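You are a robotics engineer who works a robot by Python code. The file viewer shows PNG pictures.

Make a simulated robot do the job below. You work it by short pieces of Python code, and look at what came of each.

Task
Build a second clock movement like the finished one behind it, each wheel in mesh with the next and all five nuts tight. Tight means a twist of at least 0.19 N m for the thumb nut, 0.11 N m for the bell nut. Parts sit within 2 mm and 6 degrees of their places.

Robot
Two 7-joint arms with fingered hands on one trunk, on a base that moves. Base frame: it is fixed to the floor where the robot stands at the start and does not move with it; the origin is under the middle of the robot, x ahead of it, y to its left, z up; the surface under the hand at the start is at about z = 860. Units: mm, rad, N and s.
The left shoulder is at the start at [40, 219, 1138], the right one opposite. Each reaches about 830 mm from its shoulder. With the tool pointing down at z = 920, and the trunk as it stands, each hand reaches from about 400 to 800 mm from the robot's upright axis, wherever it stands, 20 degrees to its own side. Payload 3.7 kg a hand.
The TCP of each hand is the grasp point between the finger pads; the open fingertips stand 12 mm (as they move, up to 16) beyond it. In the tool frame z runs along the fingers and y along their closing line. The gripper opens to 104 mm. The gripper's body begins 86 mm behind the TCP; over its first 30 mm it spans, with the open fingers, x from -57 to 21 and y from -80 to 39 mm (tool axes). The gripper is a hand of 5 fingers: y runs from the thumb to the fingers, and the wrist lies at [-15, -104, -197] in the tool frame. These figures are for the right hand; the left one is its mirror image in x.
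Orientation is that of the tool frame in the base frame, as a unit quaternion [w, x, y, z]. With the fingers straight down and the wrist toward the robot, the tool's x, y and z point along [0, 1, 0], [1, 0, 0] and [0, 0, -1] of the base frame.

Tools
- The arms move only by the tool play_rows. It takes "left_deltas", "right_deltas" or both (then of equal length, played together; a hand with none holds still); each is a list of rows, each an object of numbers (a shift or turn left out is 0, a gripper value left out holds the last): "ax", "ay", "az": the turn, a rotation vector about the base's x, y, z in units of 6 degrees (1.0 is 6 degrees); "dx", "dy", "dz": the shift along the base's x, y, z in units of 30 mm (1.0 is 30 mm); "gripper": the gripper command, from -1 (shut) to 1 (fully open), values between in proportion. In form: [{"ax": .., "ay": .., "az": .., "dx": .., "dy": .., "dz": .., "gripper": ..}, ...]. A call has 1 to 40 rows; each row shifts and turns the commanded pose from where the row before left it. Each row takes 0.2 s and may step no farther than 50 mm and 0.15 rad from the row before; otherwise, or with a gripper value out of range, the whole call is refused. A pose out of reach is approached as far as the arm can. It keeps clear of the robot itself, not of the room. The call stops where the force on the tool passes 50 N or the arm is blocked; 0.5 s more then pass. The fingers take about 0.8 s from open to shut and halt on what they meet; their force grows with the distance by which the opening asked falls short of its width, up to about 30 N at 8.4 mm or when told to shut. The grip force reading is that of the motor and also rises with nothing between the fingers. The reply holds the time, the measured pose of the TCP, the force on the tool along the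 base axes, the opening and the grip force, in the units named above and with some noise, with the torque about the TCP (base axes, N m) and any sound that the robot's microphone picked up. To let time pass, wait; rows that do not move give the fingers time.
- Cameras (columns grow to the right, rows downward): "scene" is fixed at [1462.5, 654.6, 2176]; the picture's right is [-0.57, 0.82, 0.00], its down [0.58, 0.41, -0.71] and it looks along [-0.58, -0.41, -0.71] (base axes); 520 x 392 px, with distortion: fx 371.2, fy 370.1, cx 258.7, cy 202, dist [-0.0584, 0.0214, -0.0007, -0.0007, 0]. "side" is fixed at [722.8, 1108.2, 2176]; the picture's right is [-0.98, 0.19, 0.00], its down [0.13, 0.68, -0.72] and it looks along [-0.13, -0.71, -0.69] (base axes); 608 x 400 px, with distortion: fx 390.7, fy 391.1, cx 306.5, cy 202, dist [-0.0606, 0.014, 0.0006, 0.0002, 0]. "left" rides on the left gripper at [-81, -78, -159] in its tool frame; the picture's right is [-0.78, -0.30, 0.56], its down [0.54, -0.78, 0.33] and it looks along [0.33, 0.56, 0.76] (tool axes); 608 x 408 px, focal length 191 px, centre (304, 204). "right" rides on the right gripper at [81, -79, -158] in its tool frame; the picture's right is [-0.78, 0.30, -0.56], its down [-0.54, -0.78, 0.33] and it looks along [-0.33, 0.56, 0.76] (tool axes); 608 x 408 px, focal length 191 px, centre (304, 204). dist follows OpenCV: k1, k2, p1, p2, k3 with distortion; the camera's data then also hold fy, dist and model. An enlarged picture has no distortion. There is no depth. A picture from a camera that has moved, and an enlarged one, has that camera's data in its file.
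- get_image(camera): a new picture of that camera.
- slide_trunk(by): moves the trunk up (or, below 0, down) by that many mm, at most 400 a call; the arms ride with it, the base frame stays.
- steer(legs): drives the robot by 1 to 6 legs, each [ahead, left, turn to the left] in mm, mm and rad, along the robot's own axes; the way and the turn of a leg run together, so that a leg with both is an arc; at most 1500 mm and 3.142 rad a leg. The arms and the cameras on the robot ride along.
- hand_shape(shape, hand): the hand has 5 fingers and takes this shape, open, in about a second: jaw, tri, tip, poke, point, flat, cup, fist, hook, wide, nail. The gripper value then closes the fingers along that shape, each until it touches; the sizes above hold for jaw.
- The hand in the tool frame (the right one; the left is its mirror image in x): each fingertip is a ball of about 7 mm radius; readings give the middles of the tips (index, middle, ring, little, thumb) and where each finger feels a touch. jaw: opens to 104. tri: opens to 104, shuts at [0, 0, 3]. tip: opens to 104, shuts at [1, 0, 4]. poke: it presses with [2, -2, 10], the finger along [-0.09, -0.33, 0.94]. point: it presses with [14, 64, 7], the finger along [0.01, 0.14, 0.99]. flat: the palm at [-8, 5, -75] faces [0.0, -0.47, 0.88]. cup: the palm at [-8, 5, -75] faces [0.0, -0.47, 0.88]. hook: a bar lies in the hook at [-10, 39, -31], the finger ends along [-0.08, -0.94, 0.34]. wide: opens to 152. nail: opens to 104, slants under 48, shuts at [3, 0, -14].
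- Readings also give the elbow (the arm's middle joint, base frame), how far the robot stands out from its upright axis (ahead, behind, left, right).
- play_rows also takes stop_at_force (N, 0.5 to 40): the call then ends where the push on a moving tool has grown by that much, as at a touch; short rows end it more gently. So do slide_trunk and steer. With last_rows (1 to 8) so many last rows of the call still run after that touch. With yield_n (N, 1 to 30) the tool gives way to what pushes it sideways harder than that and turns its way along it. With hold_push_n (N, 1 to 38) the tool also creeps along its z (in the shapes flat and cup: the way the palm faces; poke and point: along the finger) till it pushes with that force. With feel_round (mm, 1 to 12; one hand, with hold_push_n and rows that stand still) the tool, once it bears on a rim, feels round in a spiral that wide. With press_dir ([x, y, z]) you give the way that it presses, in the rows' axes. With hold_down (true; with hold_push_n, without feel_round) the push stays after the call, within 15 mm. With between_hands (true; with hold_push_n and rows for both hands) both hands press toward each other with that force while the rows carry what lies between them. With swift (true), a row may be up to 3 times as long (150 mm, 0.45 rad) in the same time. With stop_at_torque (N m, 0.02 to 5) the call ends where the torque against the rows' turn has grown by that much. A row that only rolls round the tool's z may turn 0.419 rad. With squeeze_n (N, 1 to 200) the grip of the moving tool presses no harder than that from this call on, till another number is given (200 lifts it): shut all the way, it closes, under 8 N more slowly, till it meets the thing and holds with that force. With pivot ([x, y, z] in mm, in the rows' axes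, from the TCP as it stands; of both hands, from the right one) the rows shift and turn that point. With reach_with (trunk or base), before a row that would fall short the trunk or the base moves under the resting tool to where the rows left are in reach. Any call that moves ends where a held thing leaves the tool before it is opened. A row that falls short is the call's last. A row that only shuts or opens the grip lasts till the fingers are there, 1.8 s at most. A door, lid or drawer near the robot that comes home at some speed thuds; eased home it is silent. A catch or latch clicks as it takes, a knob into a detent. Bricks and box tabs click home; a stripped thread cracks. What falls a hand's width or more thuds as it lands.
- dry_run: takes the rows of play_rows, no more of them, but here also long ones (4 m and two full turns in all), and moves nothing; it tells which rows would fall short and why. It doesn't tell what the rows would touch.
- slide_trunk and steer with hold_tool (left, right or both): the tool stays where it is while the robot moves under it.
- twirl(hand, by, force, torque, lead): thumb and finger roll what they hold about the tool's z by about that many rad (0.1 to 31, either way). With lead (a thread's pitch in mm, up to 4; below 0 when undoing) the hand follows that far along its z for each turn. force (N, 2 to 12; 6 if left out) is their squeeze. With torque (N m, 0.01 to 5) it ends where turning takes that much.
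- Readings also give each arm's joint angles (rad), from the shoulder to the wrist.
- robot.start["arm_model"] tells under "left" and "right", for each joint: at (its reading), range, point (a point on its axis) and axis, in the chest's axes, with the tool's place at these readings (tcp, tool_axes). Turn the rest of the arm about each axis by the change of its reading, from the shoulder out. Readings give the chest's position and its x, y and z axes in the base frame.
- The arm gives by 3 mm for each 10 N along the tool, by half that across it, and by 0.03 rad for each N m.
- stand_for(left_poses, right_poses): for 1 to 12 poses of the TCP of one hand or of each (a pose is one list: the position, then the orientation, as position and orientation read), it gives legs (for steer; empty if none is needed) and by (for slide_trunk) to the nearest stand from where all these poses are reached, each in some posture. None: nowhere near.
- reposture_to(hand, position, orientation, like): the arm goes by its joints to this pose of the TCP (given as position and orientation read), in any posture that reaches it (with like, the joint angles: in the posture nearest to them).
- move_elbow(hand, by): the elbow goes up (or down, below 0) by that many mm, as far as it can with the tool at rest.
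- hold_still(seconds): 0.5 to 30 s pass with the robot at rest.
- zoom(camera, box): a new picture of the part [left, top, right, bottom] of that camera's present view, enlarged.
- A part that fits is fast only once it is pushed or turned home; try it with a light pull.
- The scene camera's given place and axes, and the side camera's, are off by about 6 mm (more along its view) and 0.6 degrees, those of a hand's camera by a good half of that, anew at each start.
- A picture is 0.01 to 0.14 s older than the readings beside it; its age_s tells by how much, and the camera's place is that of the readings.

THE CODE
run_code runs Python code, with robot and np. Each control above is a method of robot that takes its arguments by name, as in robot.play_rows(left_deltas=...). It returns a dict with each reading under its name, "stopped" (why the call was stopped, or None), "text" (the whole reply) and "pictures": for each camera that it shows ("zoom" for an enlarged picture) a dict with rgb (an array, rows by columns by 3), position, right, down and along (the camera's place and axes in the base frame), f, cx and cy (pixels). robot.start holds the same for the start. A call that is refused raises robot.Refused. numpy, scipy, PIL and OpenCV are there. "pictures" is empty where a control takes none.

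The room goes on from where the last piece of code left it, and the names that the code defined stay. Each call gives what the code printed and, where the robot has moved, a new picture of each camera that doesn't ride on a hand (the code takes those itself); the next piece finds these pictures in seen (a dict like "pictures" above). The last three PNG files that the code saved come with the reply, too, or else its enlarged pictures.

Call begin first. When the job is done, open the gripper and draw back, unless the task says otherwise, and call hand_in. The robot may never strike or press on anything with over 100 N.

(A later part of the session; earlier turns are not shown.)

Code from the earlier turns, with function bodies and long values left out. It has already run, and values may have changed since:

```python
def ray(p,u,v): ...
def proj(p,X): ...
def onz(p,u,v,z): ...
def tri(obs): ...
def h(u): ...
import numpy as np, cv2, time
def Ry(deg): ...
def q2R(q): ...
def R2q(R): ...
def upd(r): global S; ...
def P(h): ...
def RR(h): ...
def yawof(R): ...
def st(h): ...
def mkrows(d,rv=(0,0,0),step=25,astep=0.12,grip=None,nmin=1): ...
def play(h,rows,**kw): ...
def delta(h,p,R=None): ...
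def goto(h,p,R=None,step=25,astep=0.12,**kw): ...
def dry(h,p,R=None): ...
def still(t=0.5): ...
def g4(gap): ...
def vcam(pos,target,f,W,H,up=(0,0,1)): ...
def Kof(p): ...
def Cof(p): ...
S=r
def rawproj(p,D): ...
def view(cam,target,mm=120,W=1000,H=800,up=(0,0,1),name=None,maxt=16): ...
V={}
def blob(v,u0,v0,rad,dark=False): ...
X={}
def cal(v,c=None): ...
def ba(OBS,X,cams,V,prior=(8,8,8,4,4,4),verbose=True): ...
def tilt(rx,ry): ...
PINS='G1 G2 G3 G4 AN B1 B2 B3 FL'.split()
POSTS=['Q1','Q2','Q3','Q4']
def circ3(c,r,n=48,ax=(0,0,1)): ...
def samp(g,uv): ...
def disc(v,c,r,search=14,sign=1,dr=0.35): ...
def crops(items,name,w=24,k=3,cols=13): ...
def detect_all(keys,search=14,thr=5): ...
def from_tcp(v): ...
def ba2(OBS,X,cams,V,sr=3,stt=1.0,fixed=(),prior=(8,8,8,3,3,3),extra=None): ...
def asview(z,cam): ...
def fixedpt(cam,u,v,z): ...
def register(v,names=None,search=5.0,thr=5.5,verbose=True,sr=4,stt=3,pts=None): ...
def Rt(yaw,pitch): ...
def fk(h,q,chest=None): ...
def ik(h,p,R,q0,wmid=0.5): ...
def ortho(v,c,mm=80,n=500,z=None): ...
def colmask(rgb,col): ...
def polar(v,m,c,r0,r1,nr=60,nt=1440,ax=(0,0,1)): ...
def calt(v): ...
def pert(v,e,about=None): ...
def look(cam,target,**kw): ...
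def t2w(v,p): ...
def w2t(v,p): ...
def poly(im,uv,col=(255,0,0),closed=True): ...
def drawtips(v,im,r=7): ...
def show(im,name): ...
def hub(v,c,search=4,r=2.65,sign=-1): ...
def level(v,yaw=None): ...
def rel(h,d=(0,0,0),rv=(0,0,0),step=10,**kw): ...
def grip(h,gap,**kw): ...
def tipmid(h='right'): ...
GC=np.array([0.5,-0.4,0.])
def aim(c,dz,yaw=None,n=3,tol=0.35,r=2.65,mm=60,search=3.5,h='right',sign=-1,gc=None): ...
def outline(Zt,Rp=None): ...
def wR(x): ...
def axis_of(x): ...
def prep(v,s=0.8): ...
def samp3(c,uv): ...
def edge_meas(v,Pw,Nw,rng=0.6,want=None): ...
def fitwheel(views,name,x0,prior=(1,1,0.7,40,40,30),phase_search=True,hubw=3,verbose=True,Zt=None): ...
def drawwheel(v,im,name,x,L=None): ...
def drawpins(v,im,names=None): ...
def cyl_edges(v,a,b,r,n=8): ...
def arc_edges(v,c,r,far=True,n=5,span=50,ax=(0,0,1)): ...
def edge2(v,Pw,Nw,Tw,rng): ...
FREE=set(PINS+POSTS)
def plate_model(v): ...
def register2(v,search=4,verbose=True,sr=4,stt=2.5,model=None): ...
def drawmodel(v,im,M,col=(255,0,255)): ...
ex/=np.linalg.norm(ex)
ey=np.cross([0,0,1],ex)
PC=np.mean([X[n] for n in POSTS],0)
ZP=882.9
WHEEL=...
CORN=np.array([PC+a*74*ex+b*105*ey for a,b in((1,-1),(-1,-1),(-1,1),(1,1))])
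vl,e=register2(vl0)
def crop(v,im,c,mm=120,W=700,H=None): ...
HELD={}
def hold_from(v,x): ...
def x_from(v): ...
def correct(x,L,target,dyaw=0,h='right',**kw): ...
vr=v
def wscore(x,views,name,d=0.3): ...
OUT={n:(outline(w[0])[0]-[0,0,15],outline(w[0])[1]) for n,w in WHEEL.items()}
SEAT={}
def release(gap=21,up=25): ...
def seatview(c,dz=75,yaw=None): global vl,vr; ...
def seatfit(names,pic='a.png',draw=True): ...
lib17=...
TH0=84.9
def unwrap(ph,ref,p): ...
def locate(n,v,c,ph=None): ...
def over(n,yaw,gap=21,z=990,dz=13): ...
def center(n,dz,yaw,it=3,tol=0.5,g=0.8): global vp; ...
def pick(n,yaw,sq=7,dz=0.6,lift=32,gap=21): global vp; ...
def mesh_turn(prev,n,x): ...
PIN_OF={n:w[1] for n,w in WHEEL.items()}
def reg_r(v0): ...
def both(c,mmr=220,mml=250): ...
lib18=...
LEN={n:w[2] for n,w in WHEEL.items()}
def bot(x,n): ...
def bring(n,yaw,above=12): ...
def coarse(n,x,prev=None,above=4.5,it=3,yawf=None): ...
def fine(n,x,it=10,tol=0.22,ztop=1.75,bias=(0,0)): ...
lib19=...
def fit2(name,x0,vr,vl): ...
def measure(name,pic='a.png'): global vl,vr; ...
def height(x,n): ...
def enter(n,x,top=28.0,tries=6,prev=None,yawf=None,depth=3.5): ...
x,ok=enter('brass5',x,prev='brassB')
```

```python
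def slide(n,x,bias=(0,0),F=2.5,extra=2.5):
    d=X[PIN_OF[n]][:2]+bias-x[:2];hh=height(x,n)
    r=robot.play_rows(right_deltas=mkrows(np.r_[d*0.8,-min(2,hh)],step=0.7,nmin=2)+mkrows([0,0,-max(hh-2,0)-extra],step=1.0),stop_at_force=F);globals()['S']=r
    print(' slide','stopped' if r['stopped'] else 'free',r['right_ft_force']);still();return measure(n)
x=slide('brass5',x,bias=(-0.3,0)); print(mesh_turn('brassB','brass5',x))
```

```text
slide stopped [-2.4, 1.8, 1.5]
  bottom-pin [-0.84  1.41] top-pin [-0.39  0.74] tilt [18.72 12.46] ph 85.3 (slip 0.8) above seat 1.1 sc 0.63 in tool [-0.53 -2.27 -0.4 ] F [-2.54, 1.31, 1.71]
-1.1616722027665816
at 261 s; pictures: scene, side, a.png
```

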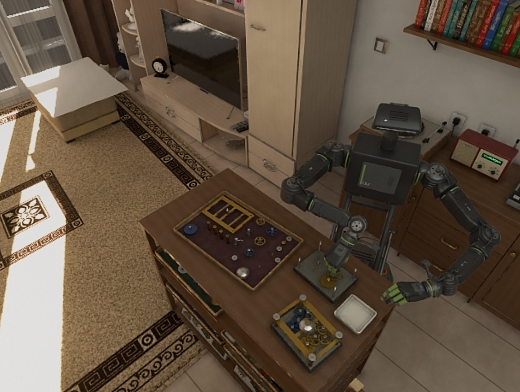

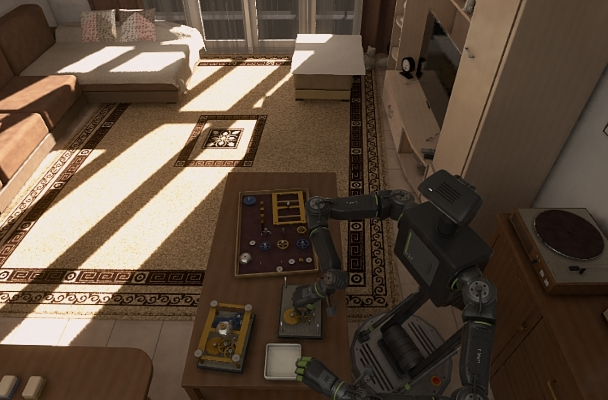

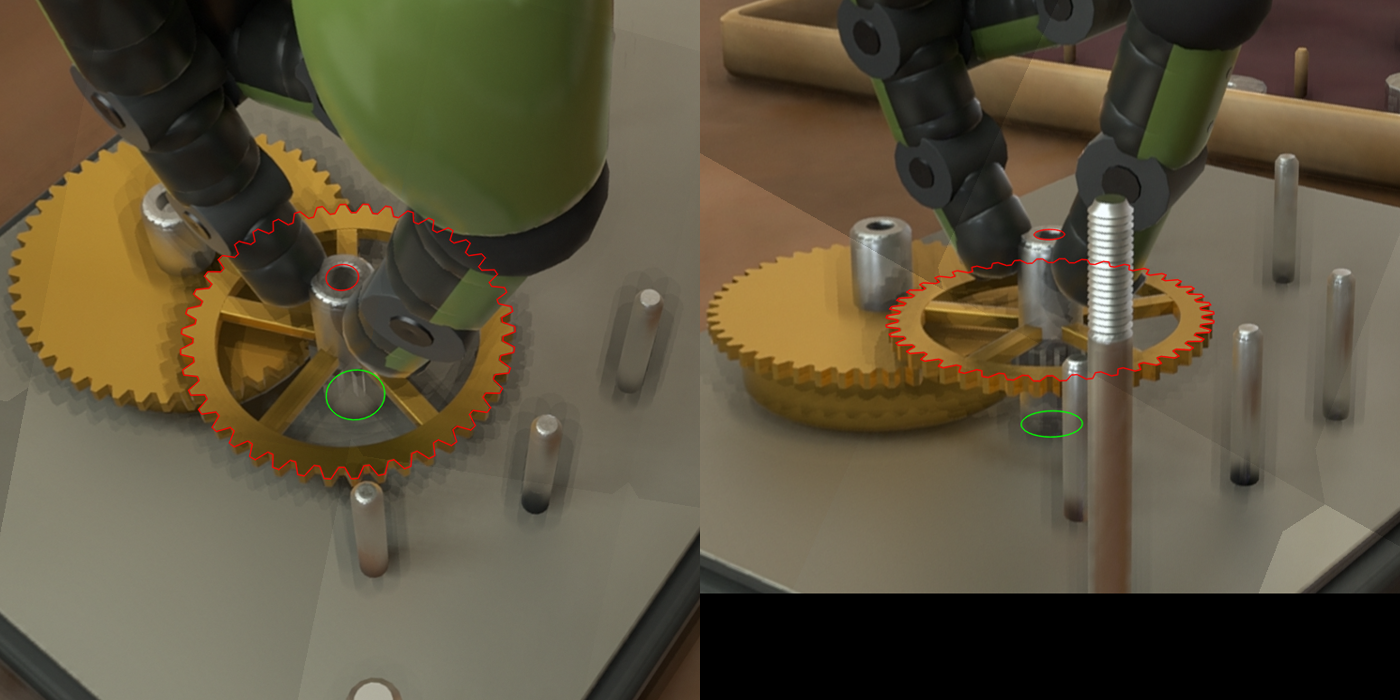

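```python
FREE.discard('G2'); xh=x
release(gap=19); seatview(x[:3],yaw=10); seatfit(['brassB','brass5'])
SEAT['brass5'][5]=unwrap(SEAT['brass5'][5],xh[5],360/42); print(mesh_turn('brassB','brass5',SEAT['brass5']))
for n in ('brassB','brass5'):
    y=fitwheel([vr],n,SEAT[n],phase_search=False,prior=(3,3,3,40,40,30)); print(y[:3]-np.r_[X[PIN_OF[n]][:2],ZP+LEN[n]])
```

```text
reg2 n 248 of 286 med 0.103 e [ 5.23 -1.06  0.23 -0.25  1.04  0.74]
brassB top-place [-0.16  0.02 -0.06] tilt [-3.09  3.72] phase 2.64 score 0.93
brass5 top-place [-0.28  0.02 -0.46] tilt [ 1.71 -0.41] phase 8.13 score 0.96
-0.2800933454707888
fit brassB [638.96 386.64 912.37   2.18  -1.15   2.74] n [237, 15] med 0.03 score 0.80
[-0.03 -0.14 -0.53]
fit brass5 [600.69 393.04 918.15   3.56  -1.06  85.29] n [250, 24] med 0.02 score 0.95
[-0.19 -0.04 -0.75]
at 267 s; pictures: scene, side, a.png
```

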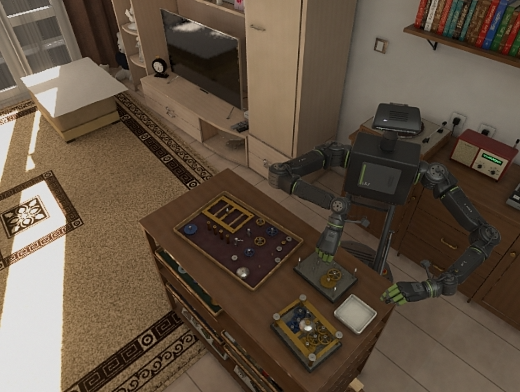

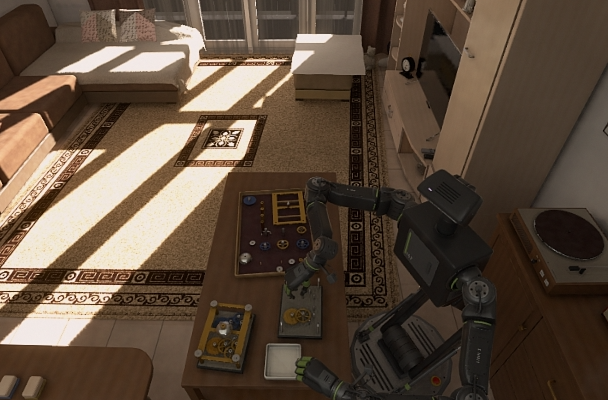

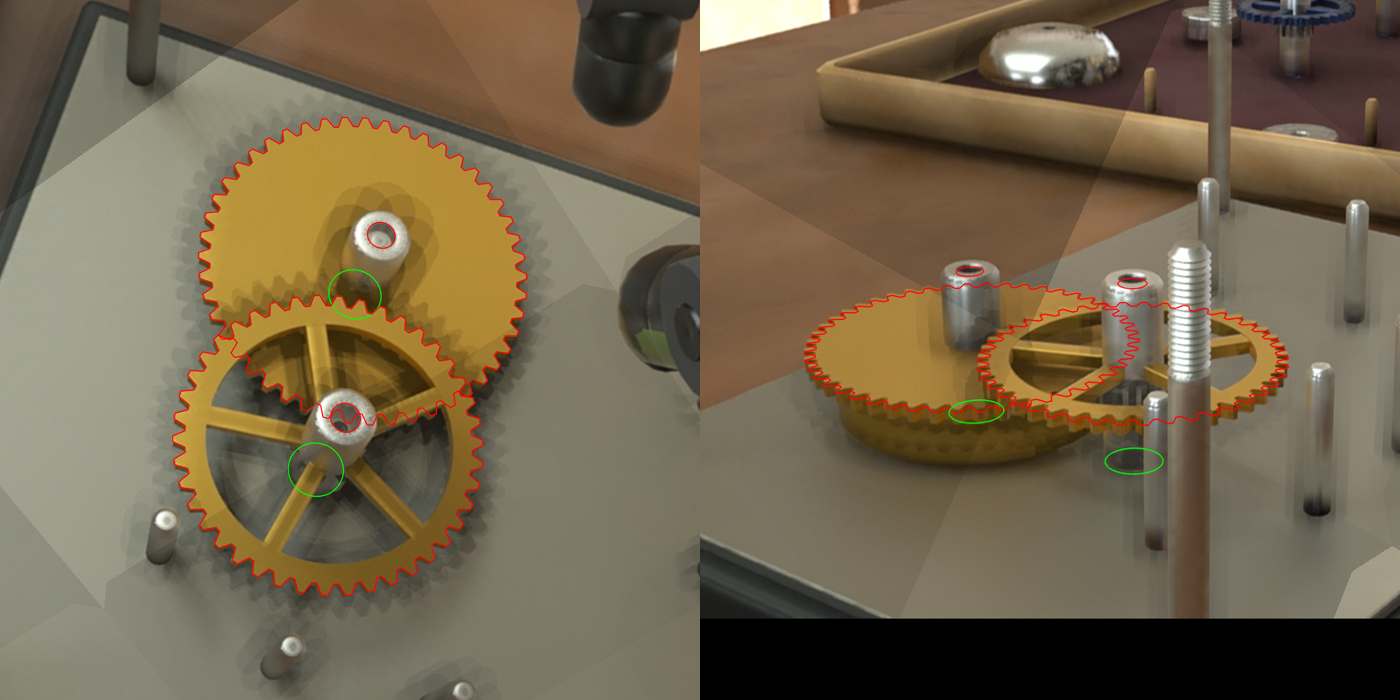

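```python
ZP=882.75; PC[2]=ZP; CORN[:,2]=ZP
def plate_model(v,parts=False):
    E=[];lab=[]
    for n in sorted(FREE):
        c=X[n];q=n[0]=='Q';r=PM['rq'] if q else PM['rp']
        E.append(cyl_edges(v,[c[0],c[1],ZP+2],c-[0,0,18 if q else 2.5],r,10 if q else 5));lab+=['side'+n[0]]*len(E[-1][0])
        E.append(arc_edges(v,c+[0,0,0 if q else PM['dz']],2.2 if q else 1.2,True,5,30));lab+=['top'+('Q' if q else 'P')]*5
        E.append(arc_edges(v,[c[0],c[1],ZP],r,False,5,40));lab+=['foot']*5
    for a,b in zip(CORN,np.roll(CORN,1,0)):
        t=np.linspace(0.03,0.97,24)[:,None];T=(b-a)/np.linalg.norm(b-a);N=np.cross(T,[0,0,1]);N=N*np.sign(N@(a-PC));E.append((a+t*(b-a),np.tile(N,(24,1)),np.tile(T,(24,1))));lab+=['rim%d'%(len(lab)%7)]*24
    out=[np.vstack(z) for z in zip(*E)]
    return out+[np.array(lab)] if parts else out
PM=dict(rq=2.9,rp=2.3,dz=0.85)
vl0=look('left',[605,360,915],mm=250,W=1400,H=900); vl,e=register2(vl0)
for w in (vl,vr):
    Pw,Nw,Tw,lab=plate_model(w,True); uv,n,g,px=edge2(w,Pw,Nw,Tw,0.8); a=proj(w,Pw); sgn=np.sign(((proj(w,Pw+0.1*Nw)-a)*n).sum(1)); off=((uv-a)*n).sum(1)/px*sgn
    print({l:(int((g[lab==l]>7).sum()),round(float(np.median(off[(lab==l)&(g>7)])),2)) for l in sorted(set(lab)) if (g[lab==l]>7).any()})
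for n in ('brassB','brass5'):
    zs=np.arange(-1.5,1.6,0.1); x0=SEAT[n].copy(); x0[2]=ZP+LEN[n]
    sc=[wscore(x0+[0,0,z,0,0,0],[vl],n,0.25) for z in zs]; print(n,zs[np.argmax(sc)],max(sc))
```

```text
reg2 n 295 of 333 med 0.092 e [ 0.88 -2.13  0.29 -0.33  1.4  -0.92]
{np.str_('foot'): (47, 0.02), np.str_('rim0'): (20, 0.37), np.str_('rim1'): (18, -0.15), np.str_('rim3'): (16, 0.69), np.str_('rim4'): (19, -0.04), np.str_('sideA'): (10, 0.12), np.str_('sideB'): (27, 0.13), np.str_('sideF'): (10, 0.19), np.str_('sideG'): (16, 0.0), np.str_('sideQ'): (70, 0.02), np.str_('topP'): (35, 0.12), np.str_('topQ'): (16, -0.04)}
{np.str_('foot'): (52, 0.23), np.str_('rim0'): (24, 0.33), np.str_('rim1'): (16, -0.25), np.str_('rim3'): (22, 0.32), np.str_('rim4'): (21, -0.43), np.str_('sideA'): (9, 0.1), np.str_('sideB'): (18, 0.28), np.str_('sideF'): (5, 0.31), np.str_('sideG'): (17, 0.04), np.str_('sideQ'): (55, 0.11), np.str_('topP'): (30, 0.26), np.str_('topQ'): (15, -0.2)}
brassB 1.3322676295501878e-15 0.33996582
brass5 -0.09999999999999876 0.46171984
at 267 s; pictures: 1922_zoom.png, 1923_zoom.png, 1924_zoom.png
```

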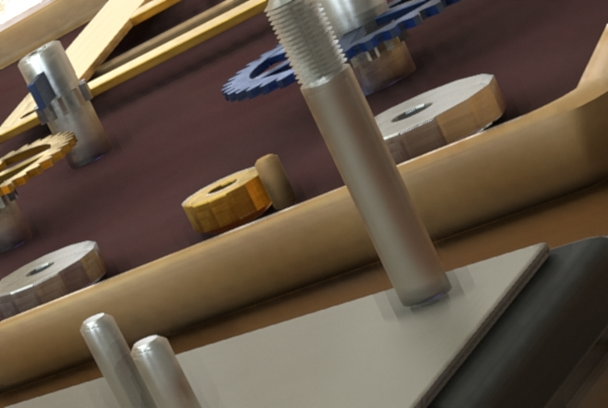

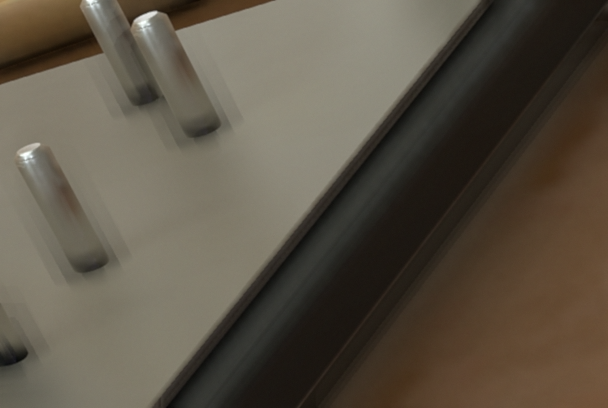

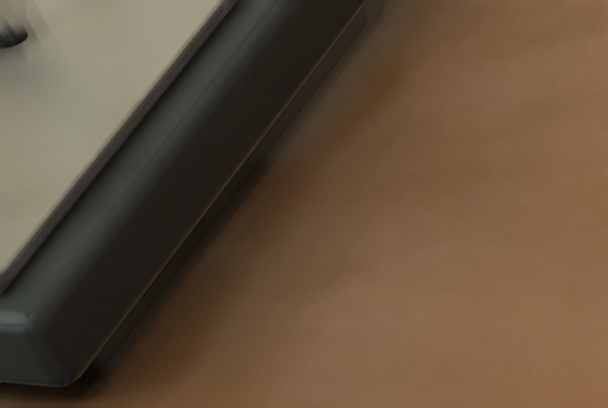

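```python
PM.update(rq=2.95,rp=2.42,dz=0.9)
_pm=plate_model
def plate_model(v,parts=False):
    Pw,Nw,Tw,lab=_pm(v,True);k=~(np.char.startswith(lab,'rim')&(((v['position']-Pw)*Nw).sum(1)>0))
    return [Pw[k],Nw[k],Tw[k]]
x=pick('brass4',-10,sq=9)
print(mesh_turn('brass5','brass4',x))
```

```text
center [625.04  39.78 907.19   0.24   0.38  88.32] sc 8.3 d [ -1.83  -1.55 -10.04] rv [ 6.96 -4.96  1.73]
  center [625.13  39.81 907.6    0.41  -0.09  88.19] sc 7.9 d [ 0.4 -0.1 -0.3] rv [1.01 1.93 4.28]
  center [625.13  39.82 907.62   0.54   0.01  88.2 ] sc 7.8 d [  0.39  -0.09 -11.68] rv [1.01 1.93 4.28]
  center [625.63  39.57 907.83   0.82  -0.14  88.31] sc 6.9 d [ 0.54  0.03 -0.26] rv [0.85 1.91 2.58]
  touch [[0.6, 6.0, 3.6], None, None, None, [0.1, -5.1, 2.7]]
right p [626.4  38.2 940.5] yaw -10.1 zaxis [0.003, -0.0, -1.0] F [-0.18, 0.3, -0.21] T [0.03, 0.01, -0.03] gap 7.1 gf 9.1 t 282.6
fit brass4 [626.57  40.6  939.89  -2.95  24.06  93.44] n [144, 15] med 0.03 score 0.69
  moved in hand [-0.41  0.87  0.12 -2.72 24.91 -4.89]
-12.973466166471937
at 283 s; pictures: scene, side, a.png
```

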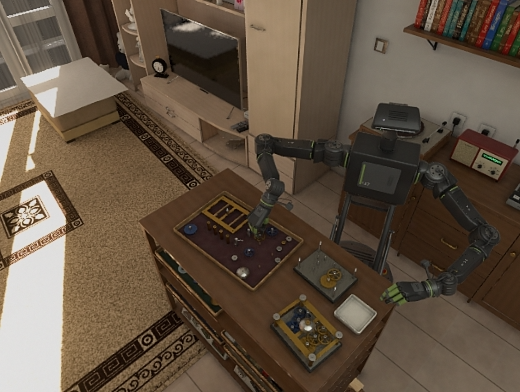

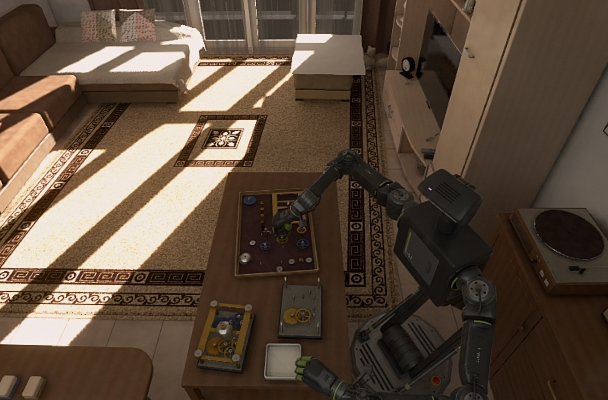

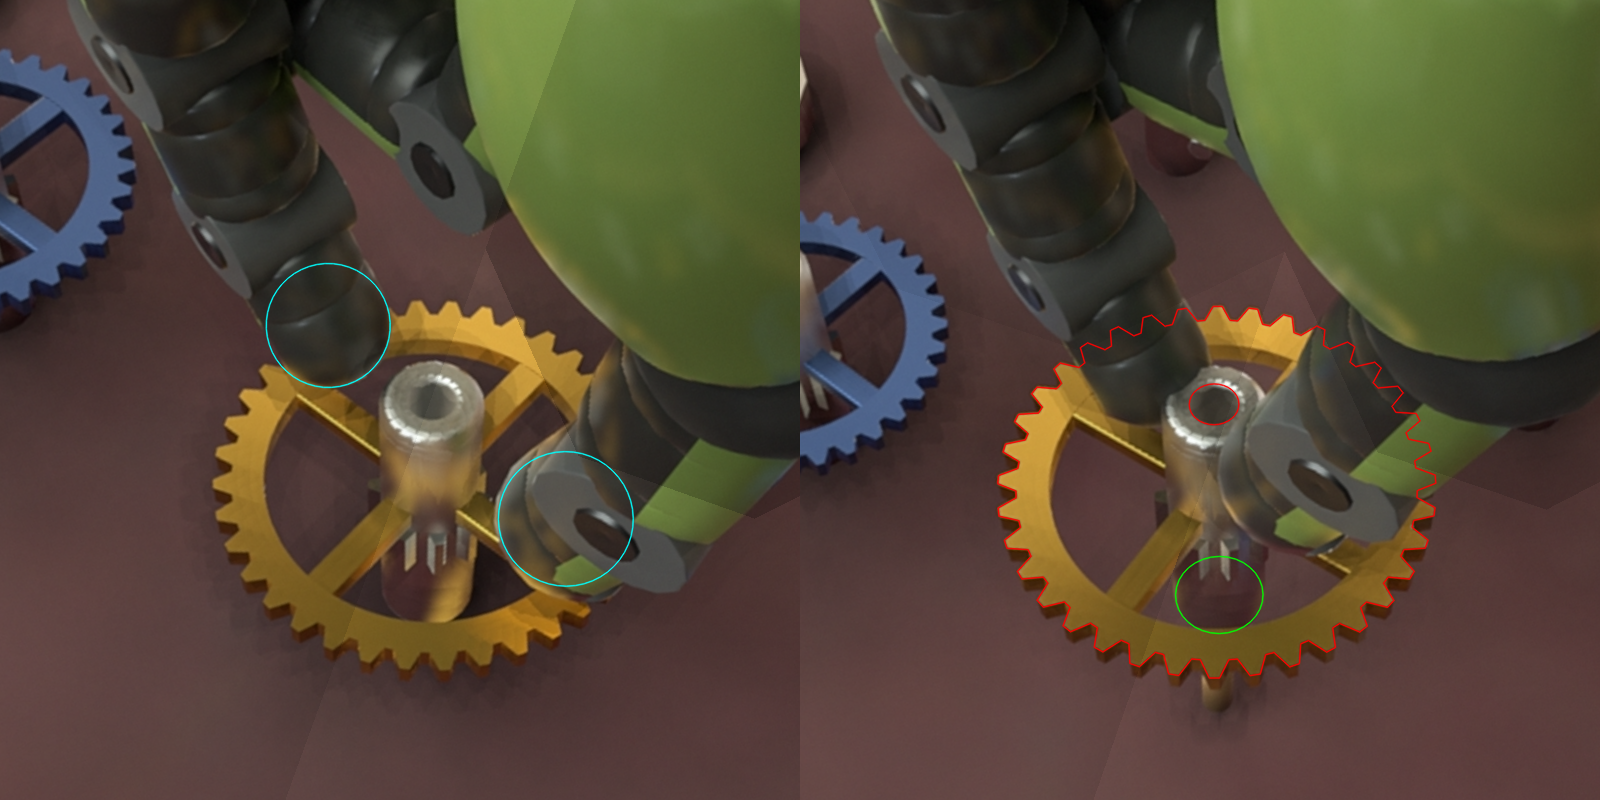

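```python
lib20=r'''
NSP={'brass5':5,'brass4':4,'esc':3,'blue6':6,'blue4':4}
def spoke_score(v,n,x):
    Zt=WHEEL[n][0];Rp=Zt*2/3;R=wR(x);m=prep(v);s=[]
    for k in range(NSP[n]):
        th=np.radians(-0.34*360/Zt+360*k/NSP[n]);er=np.array([np.cos(th),np.sin(th),0]);et=np.array([-np.sin(th),np.cos(th),0])
        r=np.linspace(8.5,Rp-6,8)[:,None]
        for sg in(1,-1):
            a=samp3(m,proj(v,x[:3]+(r*er+sg*1.45*et-[0,0,15])@R.T));b=samp3(m,proj(v,x[:3]+(r*er+sg*2.35*et-[0,0,15])@R.T));df=a-b
            s.append(np.tanh(((df[:,0]+df[:,1]-df[:,2]) if not n.startswith('blue') else (df[:,2]*1.5-df[:,0]*1.2))/25).mean())
    return np.mean(s)
def fixphase(v,n,x):
    if n not in NSP: return x
    p=360/WHEEL[n][0];ks=(-2,-1,0,1,2);sc=[spoke_score(v,n,x+[0,0,0,0,0,k*p]) for k in ks];k=ks[int(np.argmax(sc))]
    if k and max(sc)>sc[2]+0.08: print('  spokes: phase moved by',k,np.array(sc));return x+[0,0,0,0,0,k*p]
    return x
_fit2=fit2
def fit2(name,x0,vr,vl):
    x,q=_fit2(name,x0,vr,vl);return fixphase(vr,name,x),q
'''
open('lib20.py','w').write(lib20); exec(lib20)
x=fixphase(vp,'brass4',x); hold_from(vp,x); dy=mesh_turn('brass5','brass4',x); print(x,dy)
yaw=unwrap(-10+dy,-18,36); print(yaw)
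bring('brass4',yaw); x=measure('brass4'); x=coarse('brass4',x,'brass5'); print(mesh_turn('brass5','brass4',x))
```

```text
spokes: phase moved by 1 [ 0.05 -0.1  -0.16  0.57  0.18]
[626.57  40.6  939.89  -2.95  24.06  93.44] 13.026533833528035
-32.973466166471965
reg2 n 86 of 237 med 0.068 e [ 1.64  0.74  1.37 -0.08  0.64 -0.56]
  bottom-pin [-1.44 -0.19] top-pin [-0.72 -0.17] tilt [-0.38 17.02] ph 71.6 (slip 1.0) above seat 38.7 sc 0.68 in tool [ 1.03 -0.57  1.17] F [-0.02, 0.22, -0.7]
  move [ 0.68  0.18 -7.12] [  0.38 -17.02 -20.48]
reg2 n 76 of 244 med 0.056 e [ 0.46  0.43  0.81 -0.12  1.01  0.6 ]
  bottom-pin [-1.34  0.13] top-pin [-1.32  0.15] tilt [-0.51  0.32] ph 70.6 (slip -0.1) above seat 31.6 sc 0.69 in tool [ 1.06 -0.59  1.12] F [-0.33, 0.13, -0.35]
  move [ 1.32 -0.15 -0.02] [ 0.51 -0.32 -2.17]
reg2 n 108 of 270 med 0.065 e [-5.25 -4.85  0.11 -1.44  1.61 -1.25]
  bottom-pin [0.25 0.64] top-pin [0.35 0.69] tilt [-1.24  2.23] ph 70.4 (slip -0.2) above seat 31.7 sc 0.63 in tool [ 1.82 -1.23 -0.57] F [0.28, 0.1, -0.29]
0.11747852095692224
at 295 s; pictures: scene, side, a.png
```

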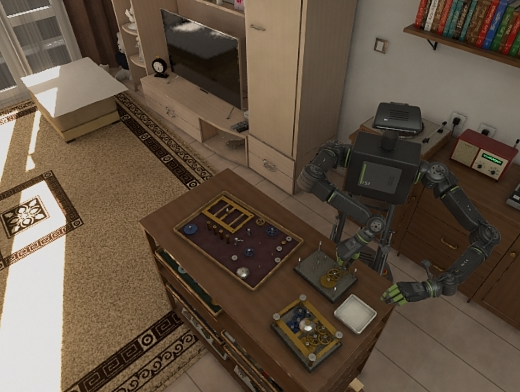

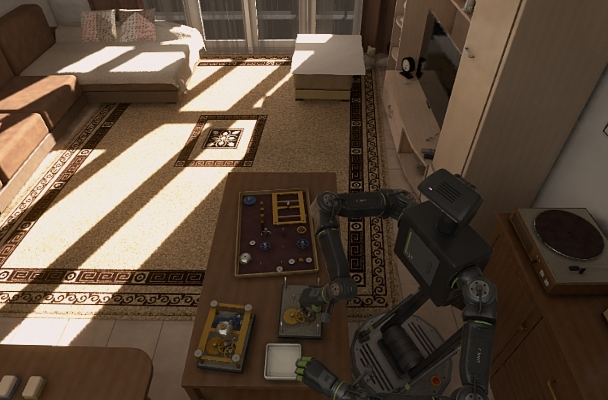

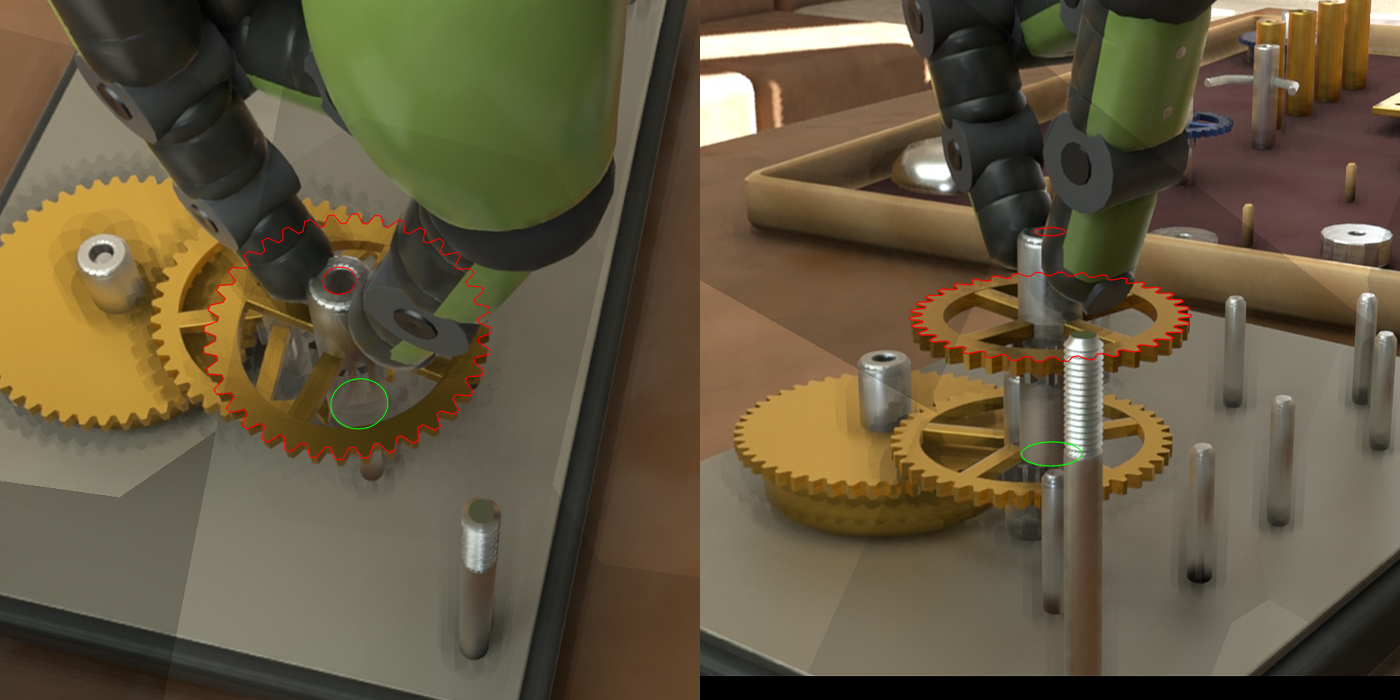

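```python
res=[]
FREE0=set(FREE); FREE=set(PINS+POSTS)
for k in ('r1','r2','r3','r5','r6','p2','p6','p7','p8','p11'):
    w,e,obs=register(calt(V[k]),verbose=False); row=[]
    for a,b in zip(CORN,np.roll(CORN,1,0)):
        t=np.linspace(0.05,0.95,30)[:,None];T=(b-a)/np.linalg.norm(b-a);N=np.cross(T,[0,0,1]);N=N*np.sign(N@(a-PC));Pw=a+t*(b-a)
        uv,n,g,px=edge2(w,Pw,np.tile(N,(30,1)),np.tile(T,(30,1)),1.2); ok=g>10
        o=np.array([(onz(w,u,v_,ZP)-a)@N for u,v_ in uv[ok]]); row+=[np.median(o) if len(o)>5 else np.nan,((w['position']-a)@N)/(w['position'][2]-ZP)]
    res.append(row); print(k,np.array(row))
FREE=FREE0
```

```text
r1 [-0.1  -0.55  0.06 -0.29  0.11  0.07  0.02 -0.38]
r2 [-0.09 -0.43  0.11 -0.17 -0.05 -0.05 -0.02 -0.51]
r3 [-0.25 -0.44  0.02 -0.25  0.06 -0.04 -0.02 -0.43]
r5 [-0.18 -0.52  0.17 -0.07  0.07  0.07 -0.05 -0.57]
r6 [-0.24 -0.67 -0.02 -0.4   0.17  0.15 -0.01 -0.33]
p2 [ 0.   -0.42 -0.24 -0.52 -0.03 -0.07  0.31 -0.17]
p6 [ 0.06 -0.16 -0.07 -0.3  -0.18 -0.34  0.07 -0.41]
p7 [-0.16 -0.6   0.18 -0.17  0.1   0.11 -0.2  -0.54]
p8 [-0.01 -0.2   0.07 -0.24 -0.1  -0.3  -0.06 -0.47]
p11 [-0.31 -0.64  0.23 -0.04  0.16  0.1  -0.13 -0.72]
at 295 s; pictures: none, as the robot has not moved
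```

```python
CORN=np.array([PC+(a*74.12+0.06)*ex+(b*105.27+0.05)*ey-[0,0,0.75] for a,b in((1,-1),(-1,-1),(-1,1),(1,1))])
lib21=r'''
def plate_model(v,parts=False):
    Pw,Nw,Tw,lab=_pm(v,True)
    k=~(np.char.startswith(lab,'rim')&(((v['position']-Pw)*Nw).sum(1)>0.8*(v['position'][2]-ZP)))
    E=[[Pw[k],Nw[k],Tw[k]]]
    if v['cam']=='right':
        for n,x in SEAT.items():
            if n in WHEEL:
                pts,nr=OUT[n];R=wR(x);i=np.arange(len(pts));i=i[(i%6==0)|(i%6==5)]
                E.append([x[:3]+pts[i]@R.T,nr[i]@R.T,np.cross(nr[i]@R.T,R[:,2])])
            u=circ3((0,0,0),1,12);E.append([x[:3]+HOLE.get(n,2.65)*u,u,np.cross(u,[0,0,1])])
    return [np.vstack(z) for z in zip(*E)]
HOLE={}
def reg_r(v0,wide=False):
    v,e,obs=register(v0,names=[n for n in PINS+POSTS if n in FREE],verbose=False) if len(FREE)>=6 else (v0,None,{})
    if len(obs)>=6: return v
    v,e=register2(v0,verbose=False,sr=3,stt=1.5,search=3.5)
    if np.abs(e).max()>6: print('  right reg',e)
    return v
def both(c,mmr=260,mml=250):
    vr=reg_r(look('right',[c[0]-10,c[1],910],mm=mmr,W=1700,H=1500,maxt=24))
    vl,e=register2(look('left',[605,360,920],mm=mml,W=1400,H=900),verbose=False)
    if np.abs(e).max()>7: print('left reg',e)
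    return vr,vl
'''
open('lib21.py','w').write(lib21); exec(lib21)
for n in SEAT: SEAT[n][2]=ZP+LEN[n]-0.1
for i in range(2): x=measure('brass4')
im=vr['rgb'].copy(); drawmodel(vr,im,plate_model(vr)); show(im,'b.png')
```

```text
bottom-pin [ 0.58 -0.08] top-pin [ 0.73 -0.11] tilt [0.89 3.54] ph 70.5 (slip 0.1) above seat 31.5 sc 0.66 in tool [ 1.42 -0.91  0.33] F [0.28, 0.1, -0.29]
  bottom-pin [ 0.58 -0.13] top-pin [ 0.73 -0.17] tilt [0.91 3.66] ph 70.5 (slip -0.0) above seat 31.5 sc 0.61 in tool [ 1.41 -0.87  0.39] F [0.28, 0.1, -0.29]
at 295 s; pictures: a.png, b.png
```

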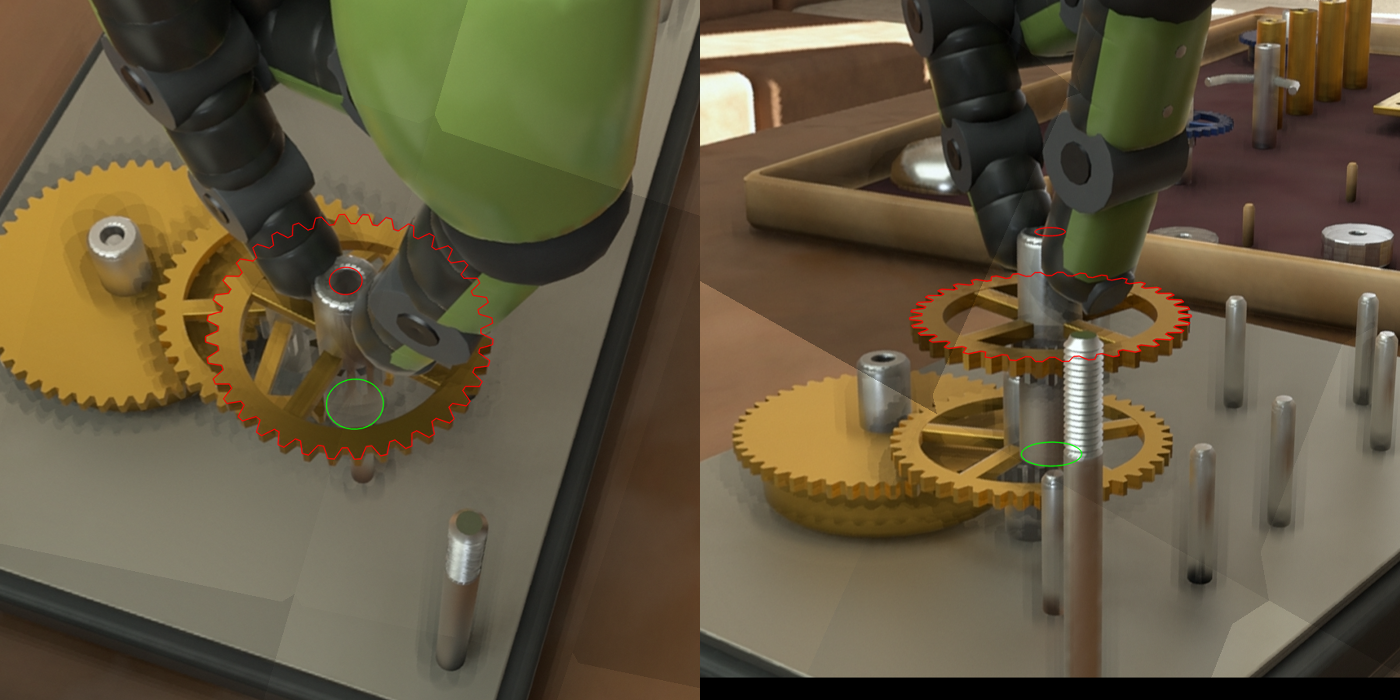

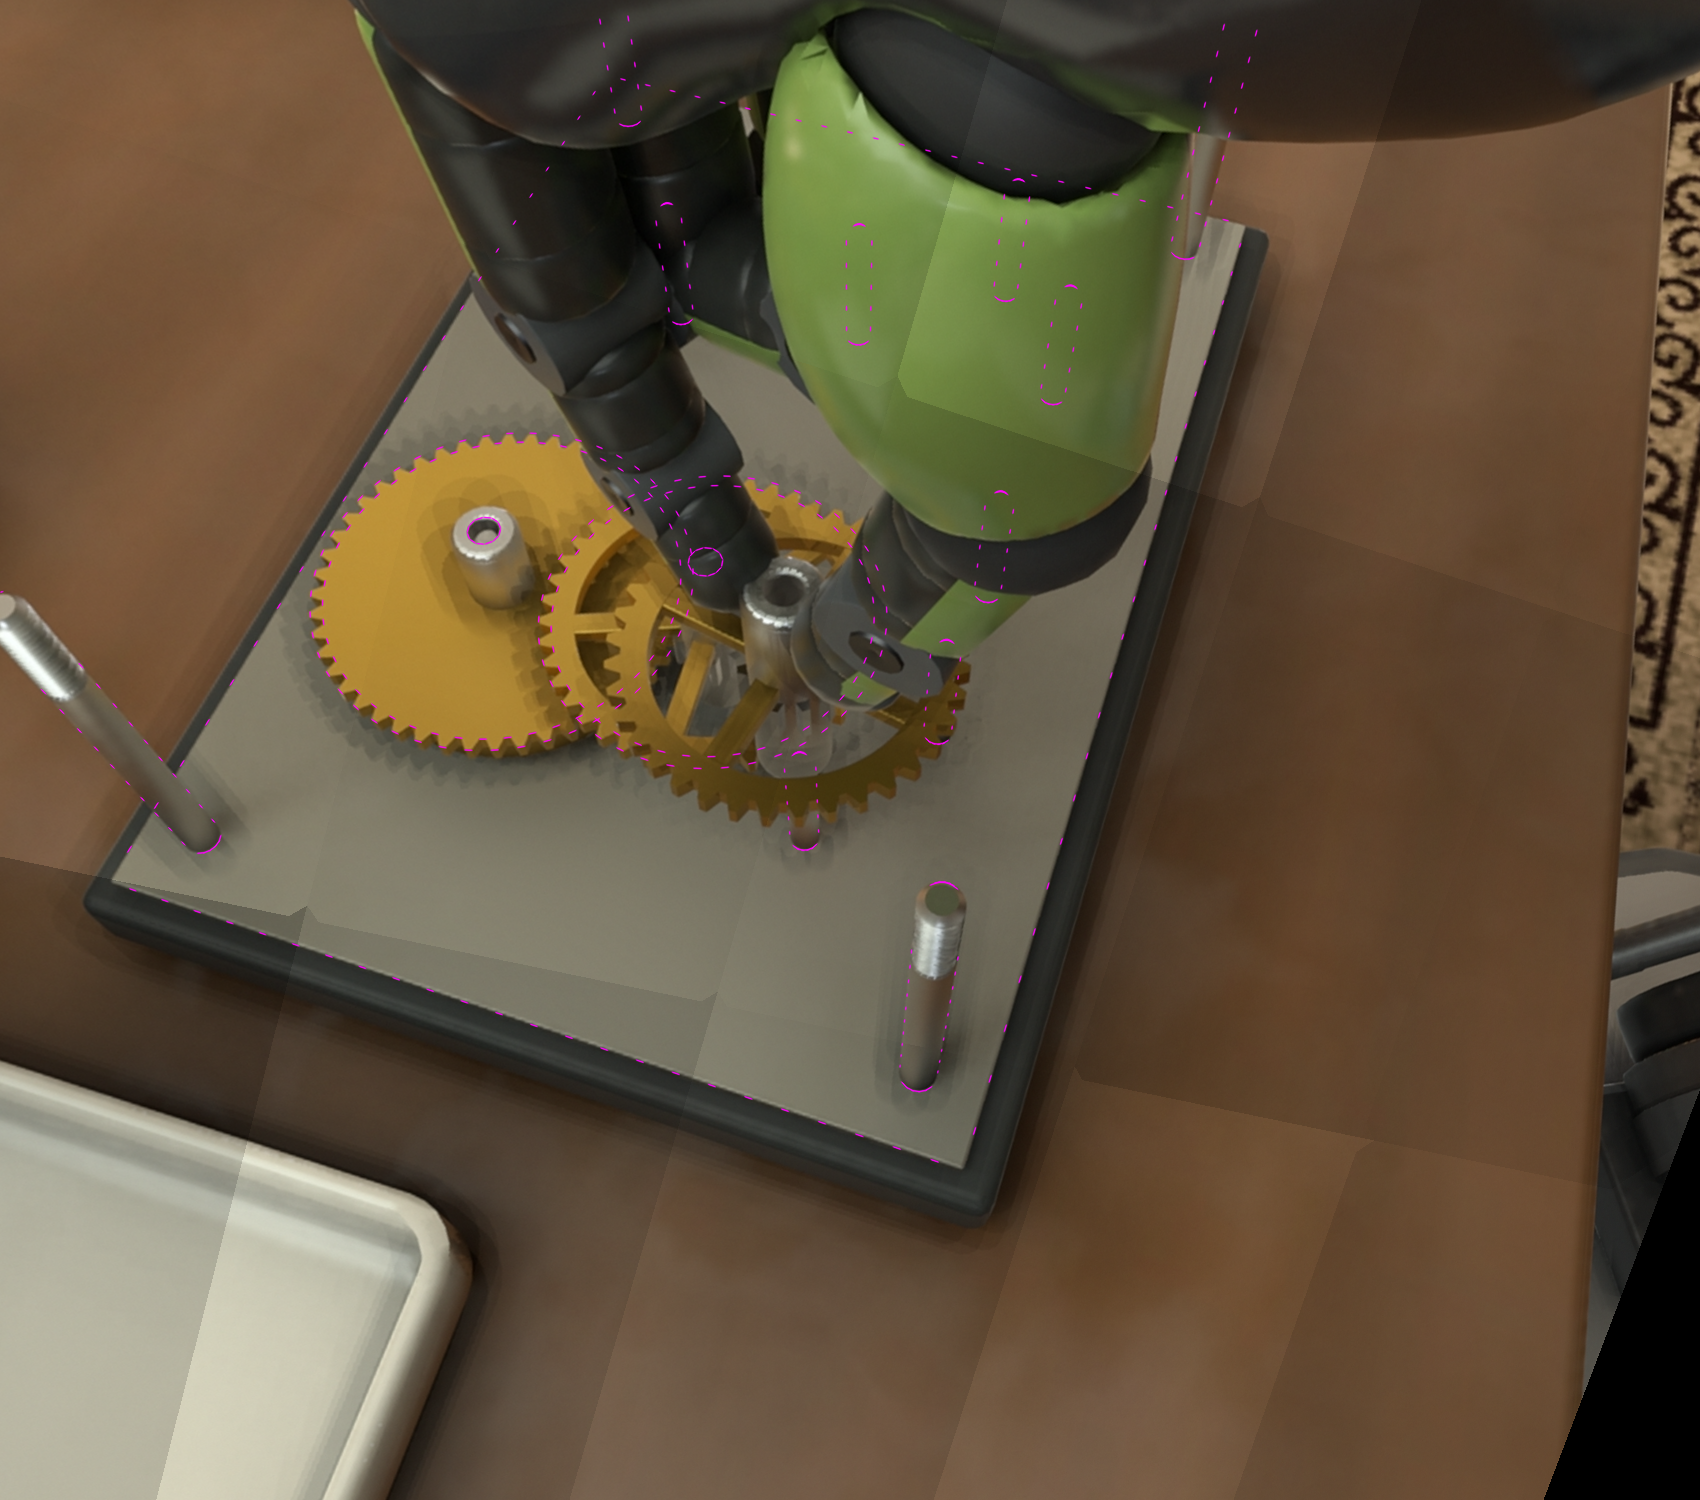

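```python
x,ok=enter('brass4',x,prev='brass5',depth=4.5); print(ok, mesh_turn('brass5','brass4',x))
if ok:
    u=X['G3'][:2]-X['G2'][:2]; u/=np.linalg.norm(u)
    x=slide('brass4',x,bias=0.3*u); print(mesh_turn('brass5','brass4',x))
```

```text
bottom-pin [-0.26  0.04] top-pin [-0.13 -0.02] tilt [1.36 3.12] ph 70.5 (slip 0.0) above seat 30.3 sc 0.64 in tool [ 1.36 -0.79  0.51] F [-0.29, -0.03, -0.69]
 try 0 e [-0.09  0.01] free
  bottom-pin [-0.14  0.08] top-pin [0.59 1.07] tilt [-23.5   17.53] ph 70.5 (slip -0.0) above seat 23.4 sc 0.65 in tool [ 1.4  -0.76  0.53] F [0.03, -0.01, -0.05]
True -0.06428975408265103
 slide stopped [1.0, 1.0, 0.0]
  bottom-pin [0.06 0.03] top-pin [-0.64 -0.35] tilt [  8.98 -16.73] ph 73.5 (slip 2.9) above seat -0.1 sc 0.64 in tool [ 1.1  -0.9   0.28] F [1.19, 0.14, 0.49]
-2.990480923073065
at 306 s; pictures: scene, side, a.png
```

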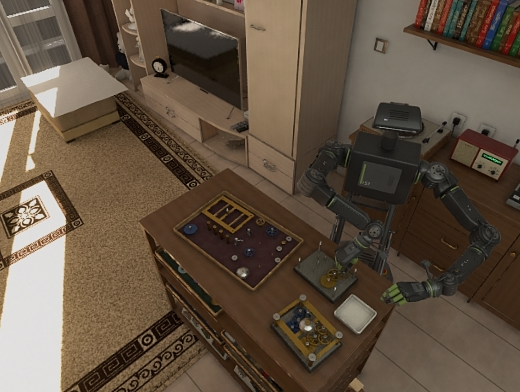

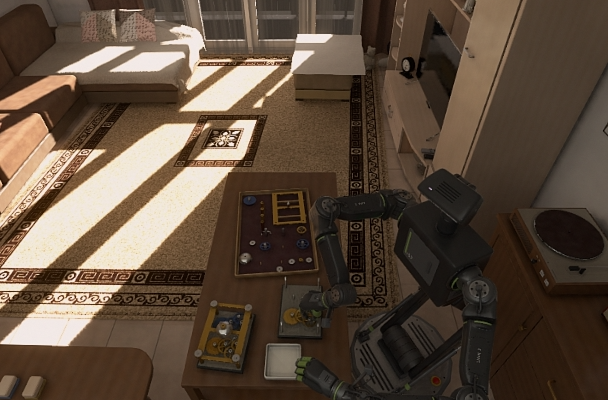

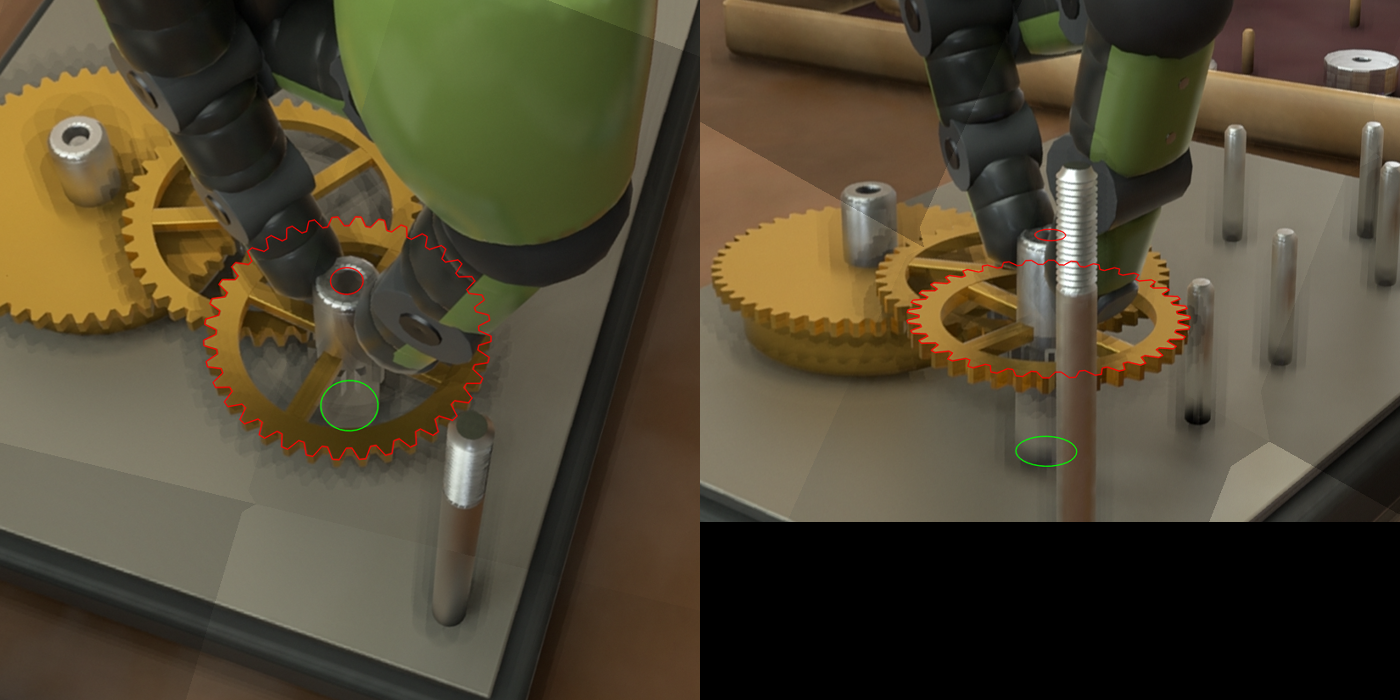

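```python
lib22=r'''
def seatfit(names,pic='a.png',draw=True,ref=None,mm=135):
    ims=[w['rgb'].copy() for w in(vr,vl)]
    for n in names:
        pin=X[WHEEL[n][1]];x0=np.r_[pin[:2],ZP+LEN[n],0,0,0];old=SEAT[n][5] if n in SEAT else ref
        x=fitwheel([vr],n,x0,verbose=False,prior=(1,1,.3,25,25,30));x=fitwheel([vr,vl],n,x,phase_search=False,verbose=False)
        if old is not None: x[5]=unwrap(x[5],old,360/WHEEL[n][0])
        x=fixphase(vr,n,x);SEAT[n]=x
        print(n,'top-place',x[:3]-x0[:3],'tilt',x[3:5],'phase %.2f'%x[5],'score %.2f'%wscore(x,[vr,vl],n))
        if draw:
            for w,im in zip((vr,vl),ims): drawwheel(w,im,n,x)
    c=np.mean([SEAT[n][:3] for n in names],0)-[0,0,15]
    show(np.hstack([crop(w,im,c,mm) for w,im in zip((vr,vl),ims)]),pic)
    for a,b in zip(names,names[1:]): print('  mesh',a,b,'%.1f'%mesh_turn(a,b,SEAT[b]))
def seatview(c,dz=75,yaw=10):
    global vr,vl
    p=P('right');goto('right',[p[0],p[1],985],step=12)
    goto('right',[c[0]+45,c[1]-55,max(c[2]+dz,990)],Ry(yaw));still()
    vr=reg_r(look('right',[595,365,915],mm=270,W=1700,H=1400,maxt=24,up=(1,0,0)))
    vl=register2(look('left',[605,360,915],mm=250,W=1400,H=900),verbose=False)[0]
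'''
open('lib22.py','w').write(lib22); exec(lib22)
FREE.discard('G3'); xh=x
release(gap=18); seatview(x[:3]); seatfit(['brassB','brass5','brass4'],pic='b.png',ref=xh[5])
x=pick('esc',0,sq=9); x=fixphase(vp,'esc',x); hold_from(vp,x); dy=mesh_turn('brass4','esc',x); print(x,dy)
```

```text
brassB top-place [ 0.08 -0.23 -0.41] tilt [ 0.85 -0.83] phase 2.74 score 1.16
brass5 top-place [-0.21  0.   -0.24] tilt [1.62 0.55] phase 85.26 score 1.03
brass4 top-place [ 0.05 -0.03 -0.12] tilt [0.29 0.79] phase 73.28 score 1.61
  mesh brassB brass5 -1.9
  mesh brass5 brass4 -2.5
  center [534.42 -22.01 914.     2.     0.29  89.09] sc 8.0 d [ 0.26  0.67 -7.67] rv [ 0.86  1.42 -4.16]
  center [533.37 -21.37 914.06   0.96   0.26  89.  ] sc 7.8 d [ 0.31  0.95 -0.57] rv [ 1.65  1.47 -2.86]
  center [533.38 -21.38 914.03   0.81   0.16  89.  ] sc 7.8 d [  0.32   0.93 -12.01] rv [ 1.65  1.47 -2.86]
  center [533.77 -21.43 913.74   1.81   1.28  89.04] sc 6.6 d [-1.   -0.51  0.7 ] rv [ 0.23  0.45 -3.76]
  center [534.89 -22.52 914.19   0.82   1.22  88.99] sc 7.1 d [0.57 0.55 0.25] rv [ 1.57  0.38 -2.04]
  center [533.69 -21.49 913.58   1.19  -0.41  89.06] sc 6.9 d [-0.34 -0.31 -0.32] rv [ 1.13  1.54 -3.49]
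  touch [[2.0, 4.7, 3.7], None, None, None, [1.3, -6.3, 2.8]]
right p [534.7 -22.9 948.2] yaw 0.2 zaxis [0.003, -0.003, -1.0] F [-0.16, 0.18, -0.32] T [-0.03, 0.01, 0.04] gap 6.7 gf 9.4 t 331.9
fit esc [532.97 -21.35 947.06  -5.95  28.72  98.83] n [85, 16] med 0.03 score 0.46
  moved in hand [-0.46  0.43  0.57 -6.77 28.93 -2.14]
[532.97 -21.35 947.06  -5.95  28.72  86.83] -14.266392808691748
at 332 s; pictures: scene, side, b.png, a.png
```

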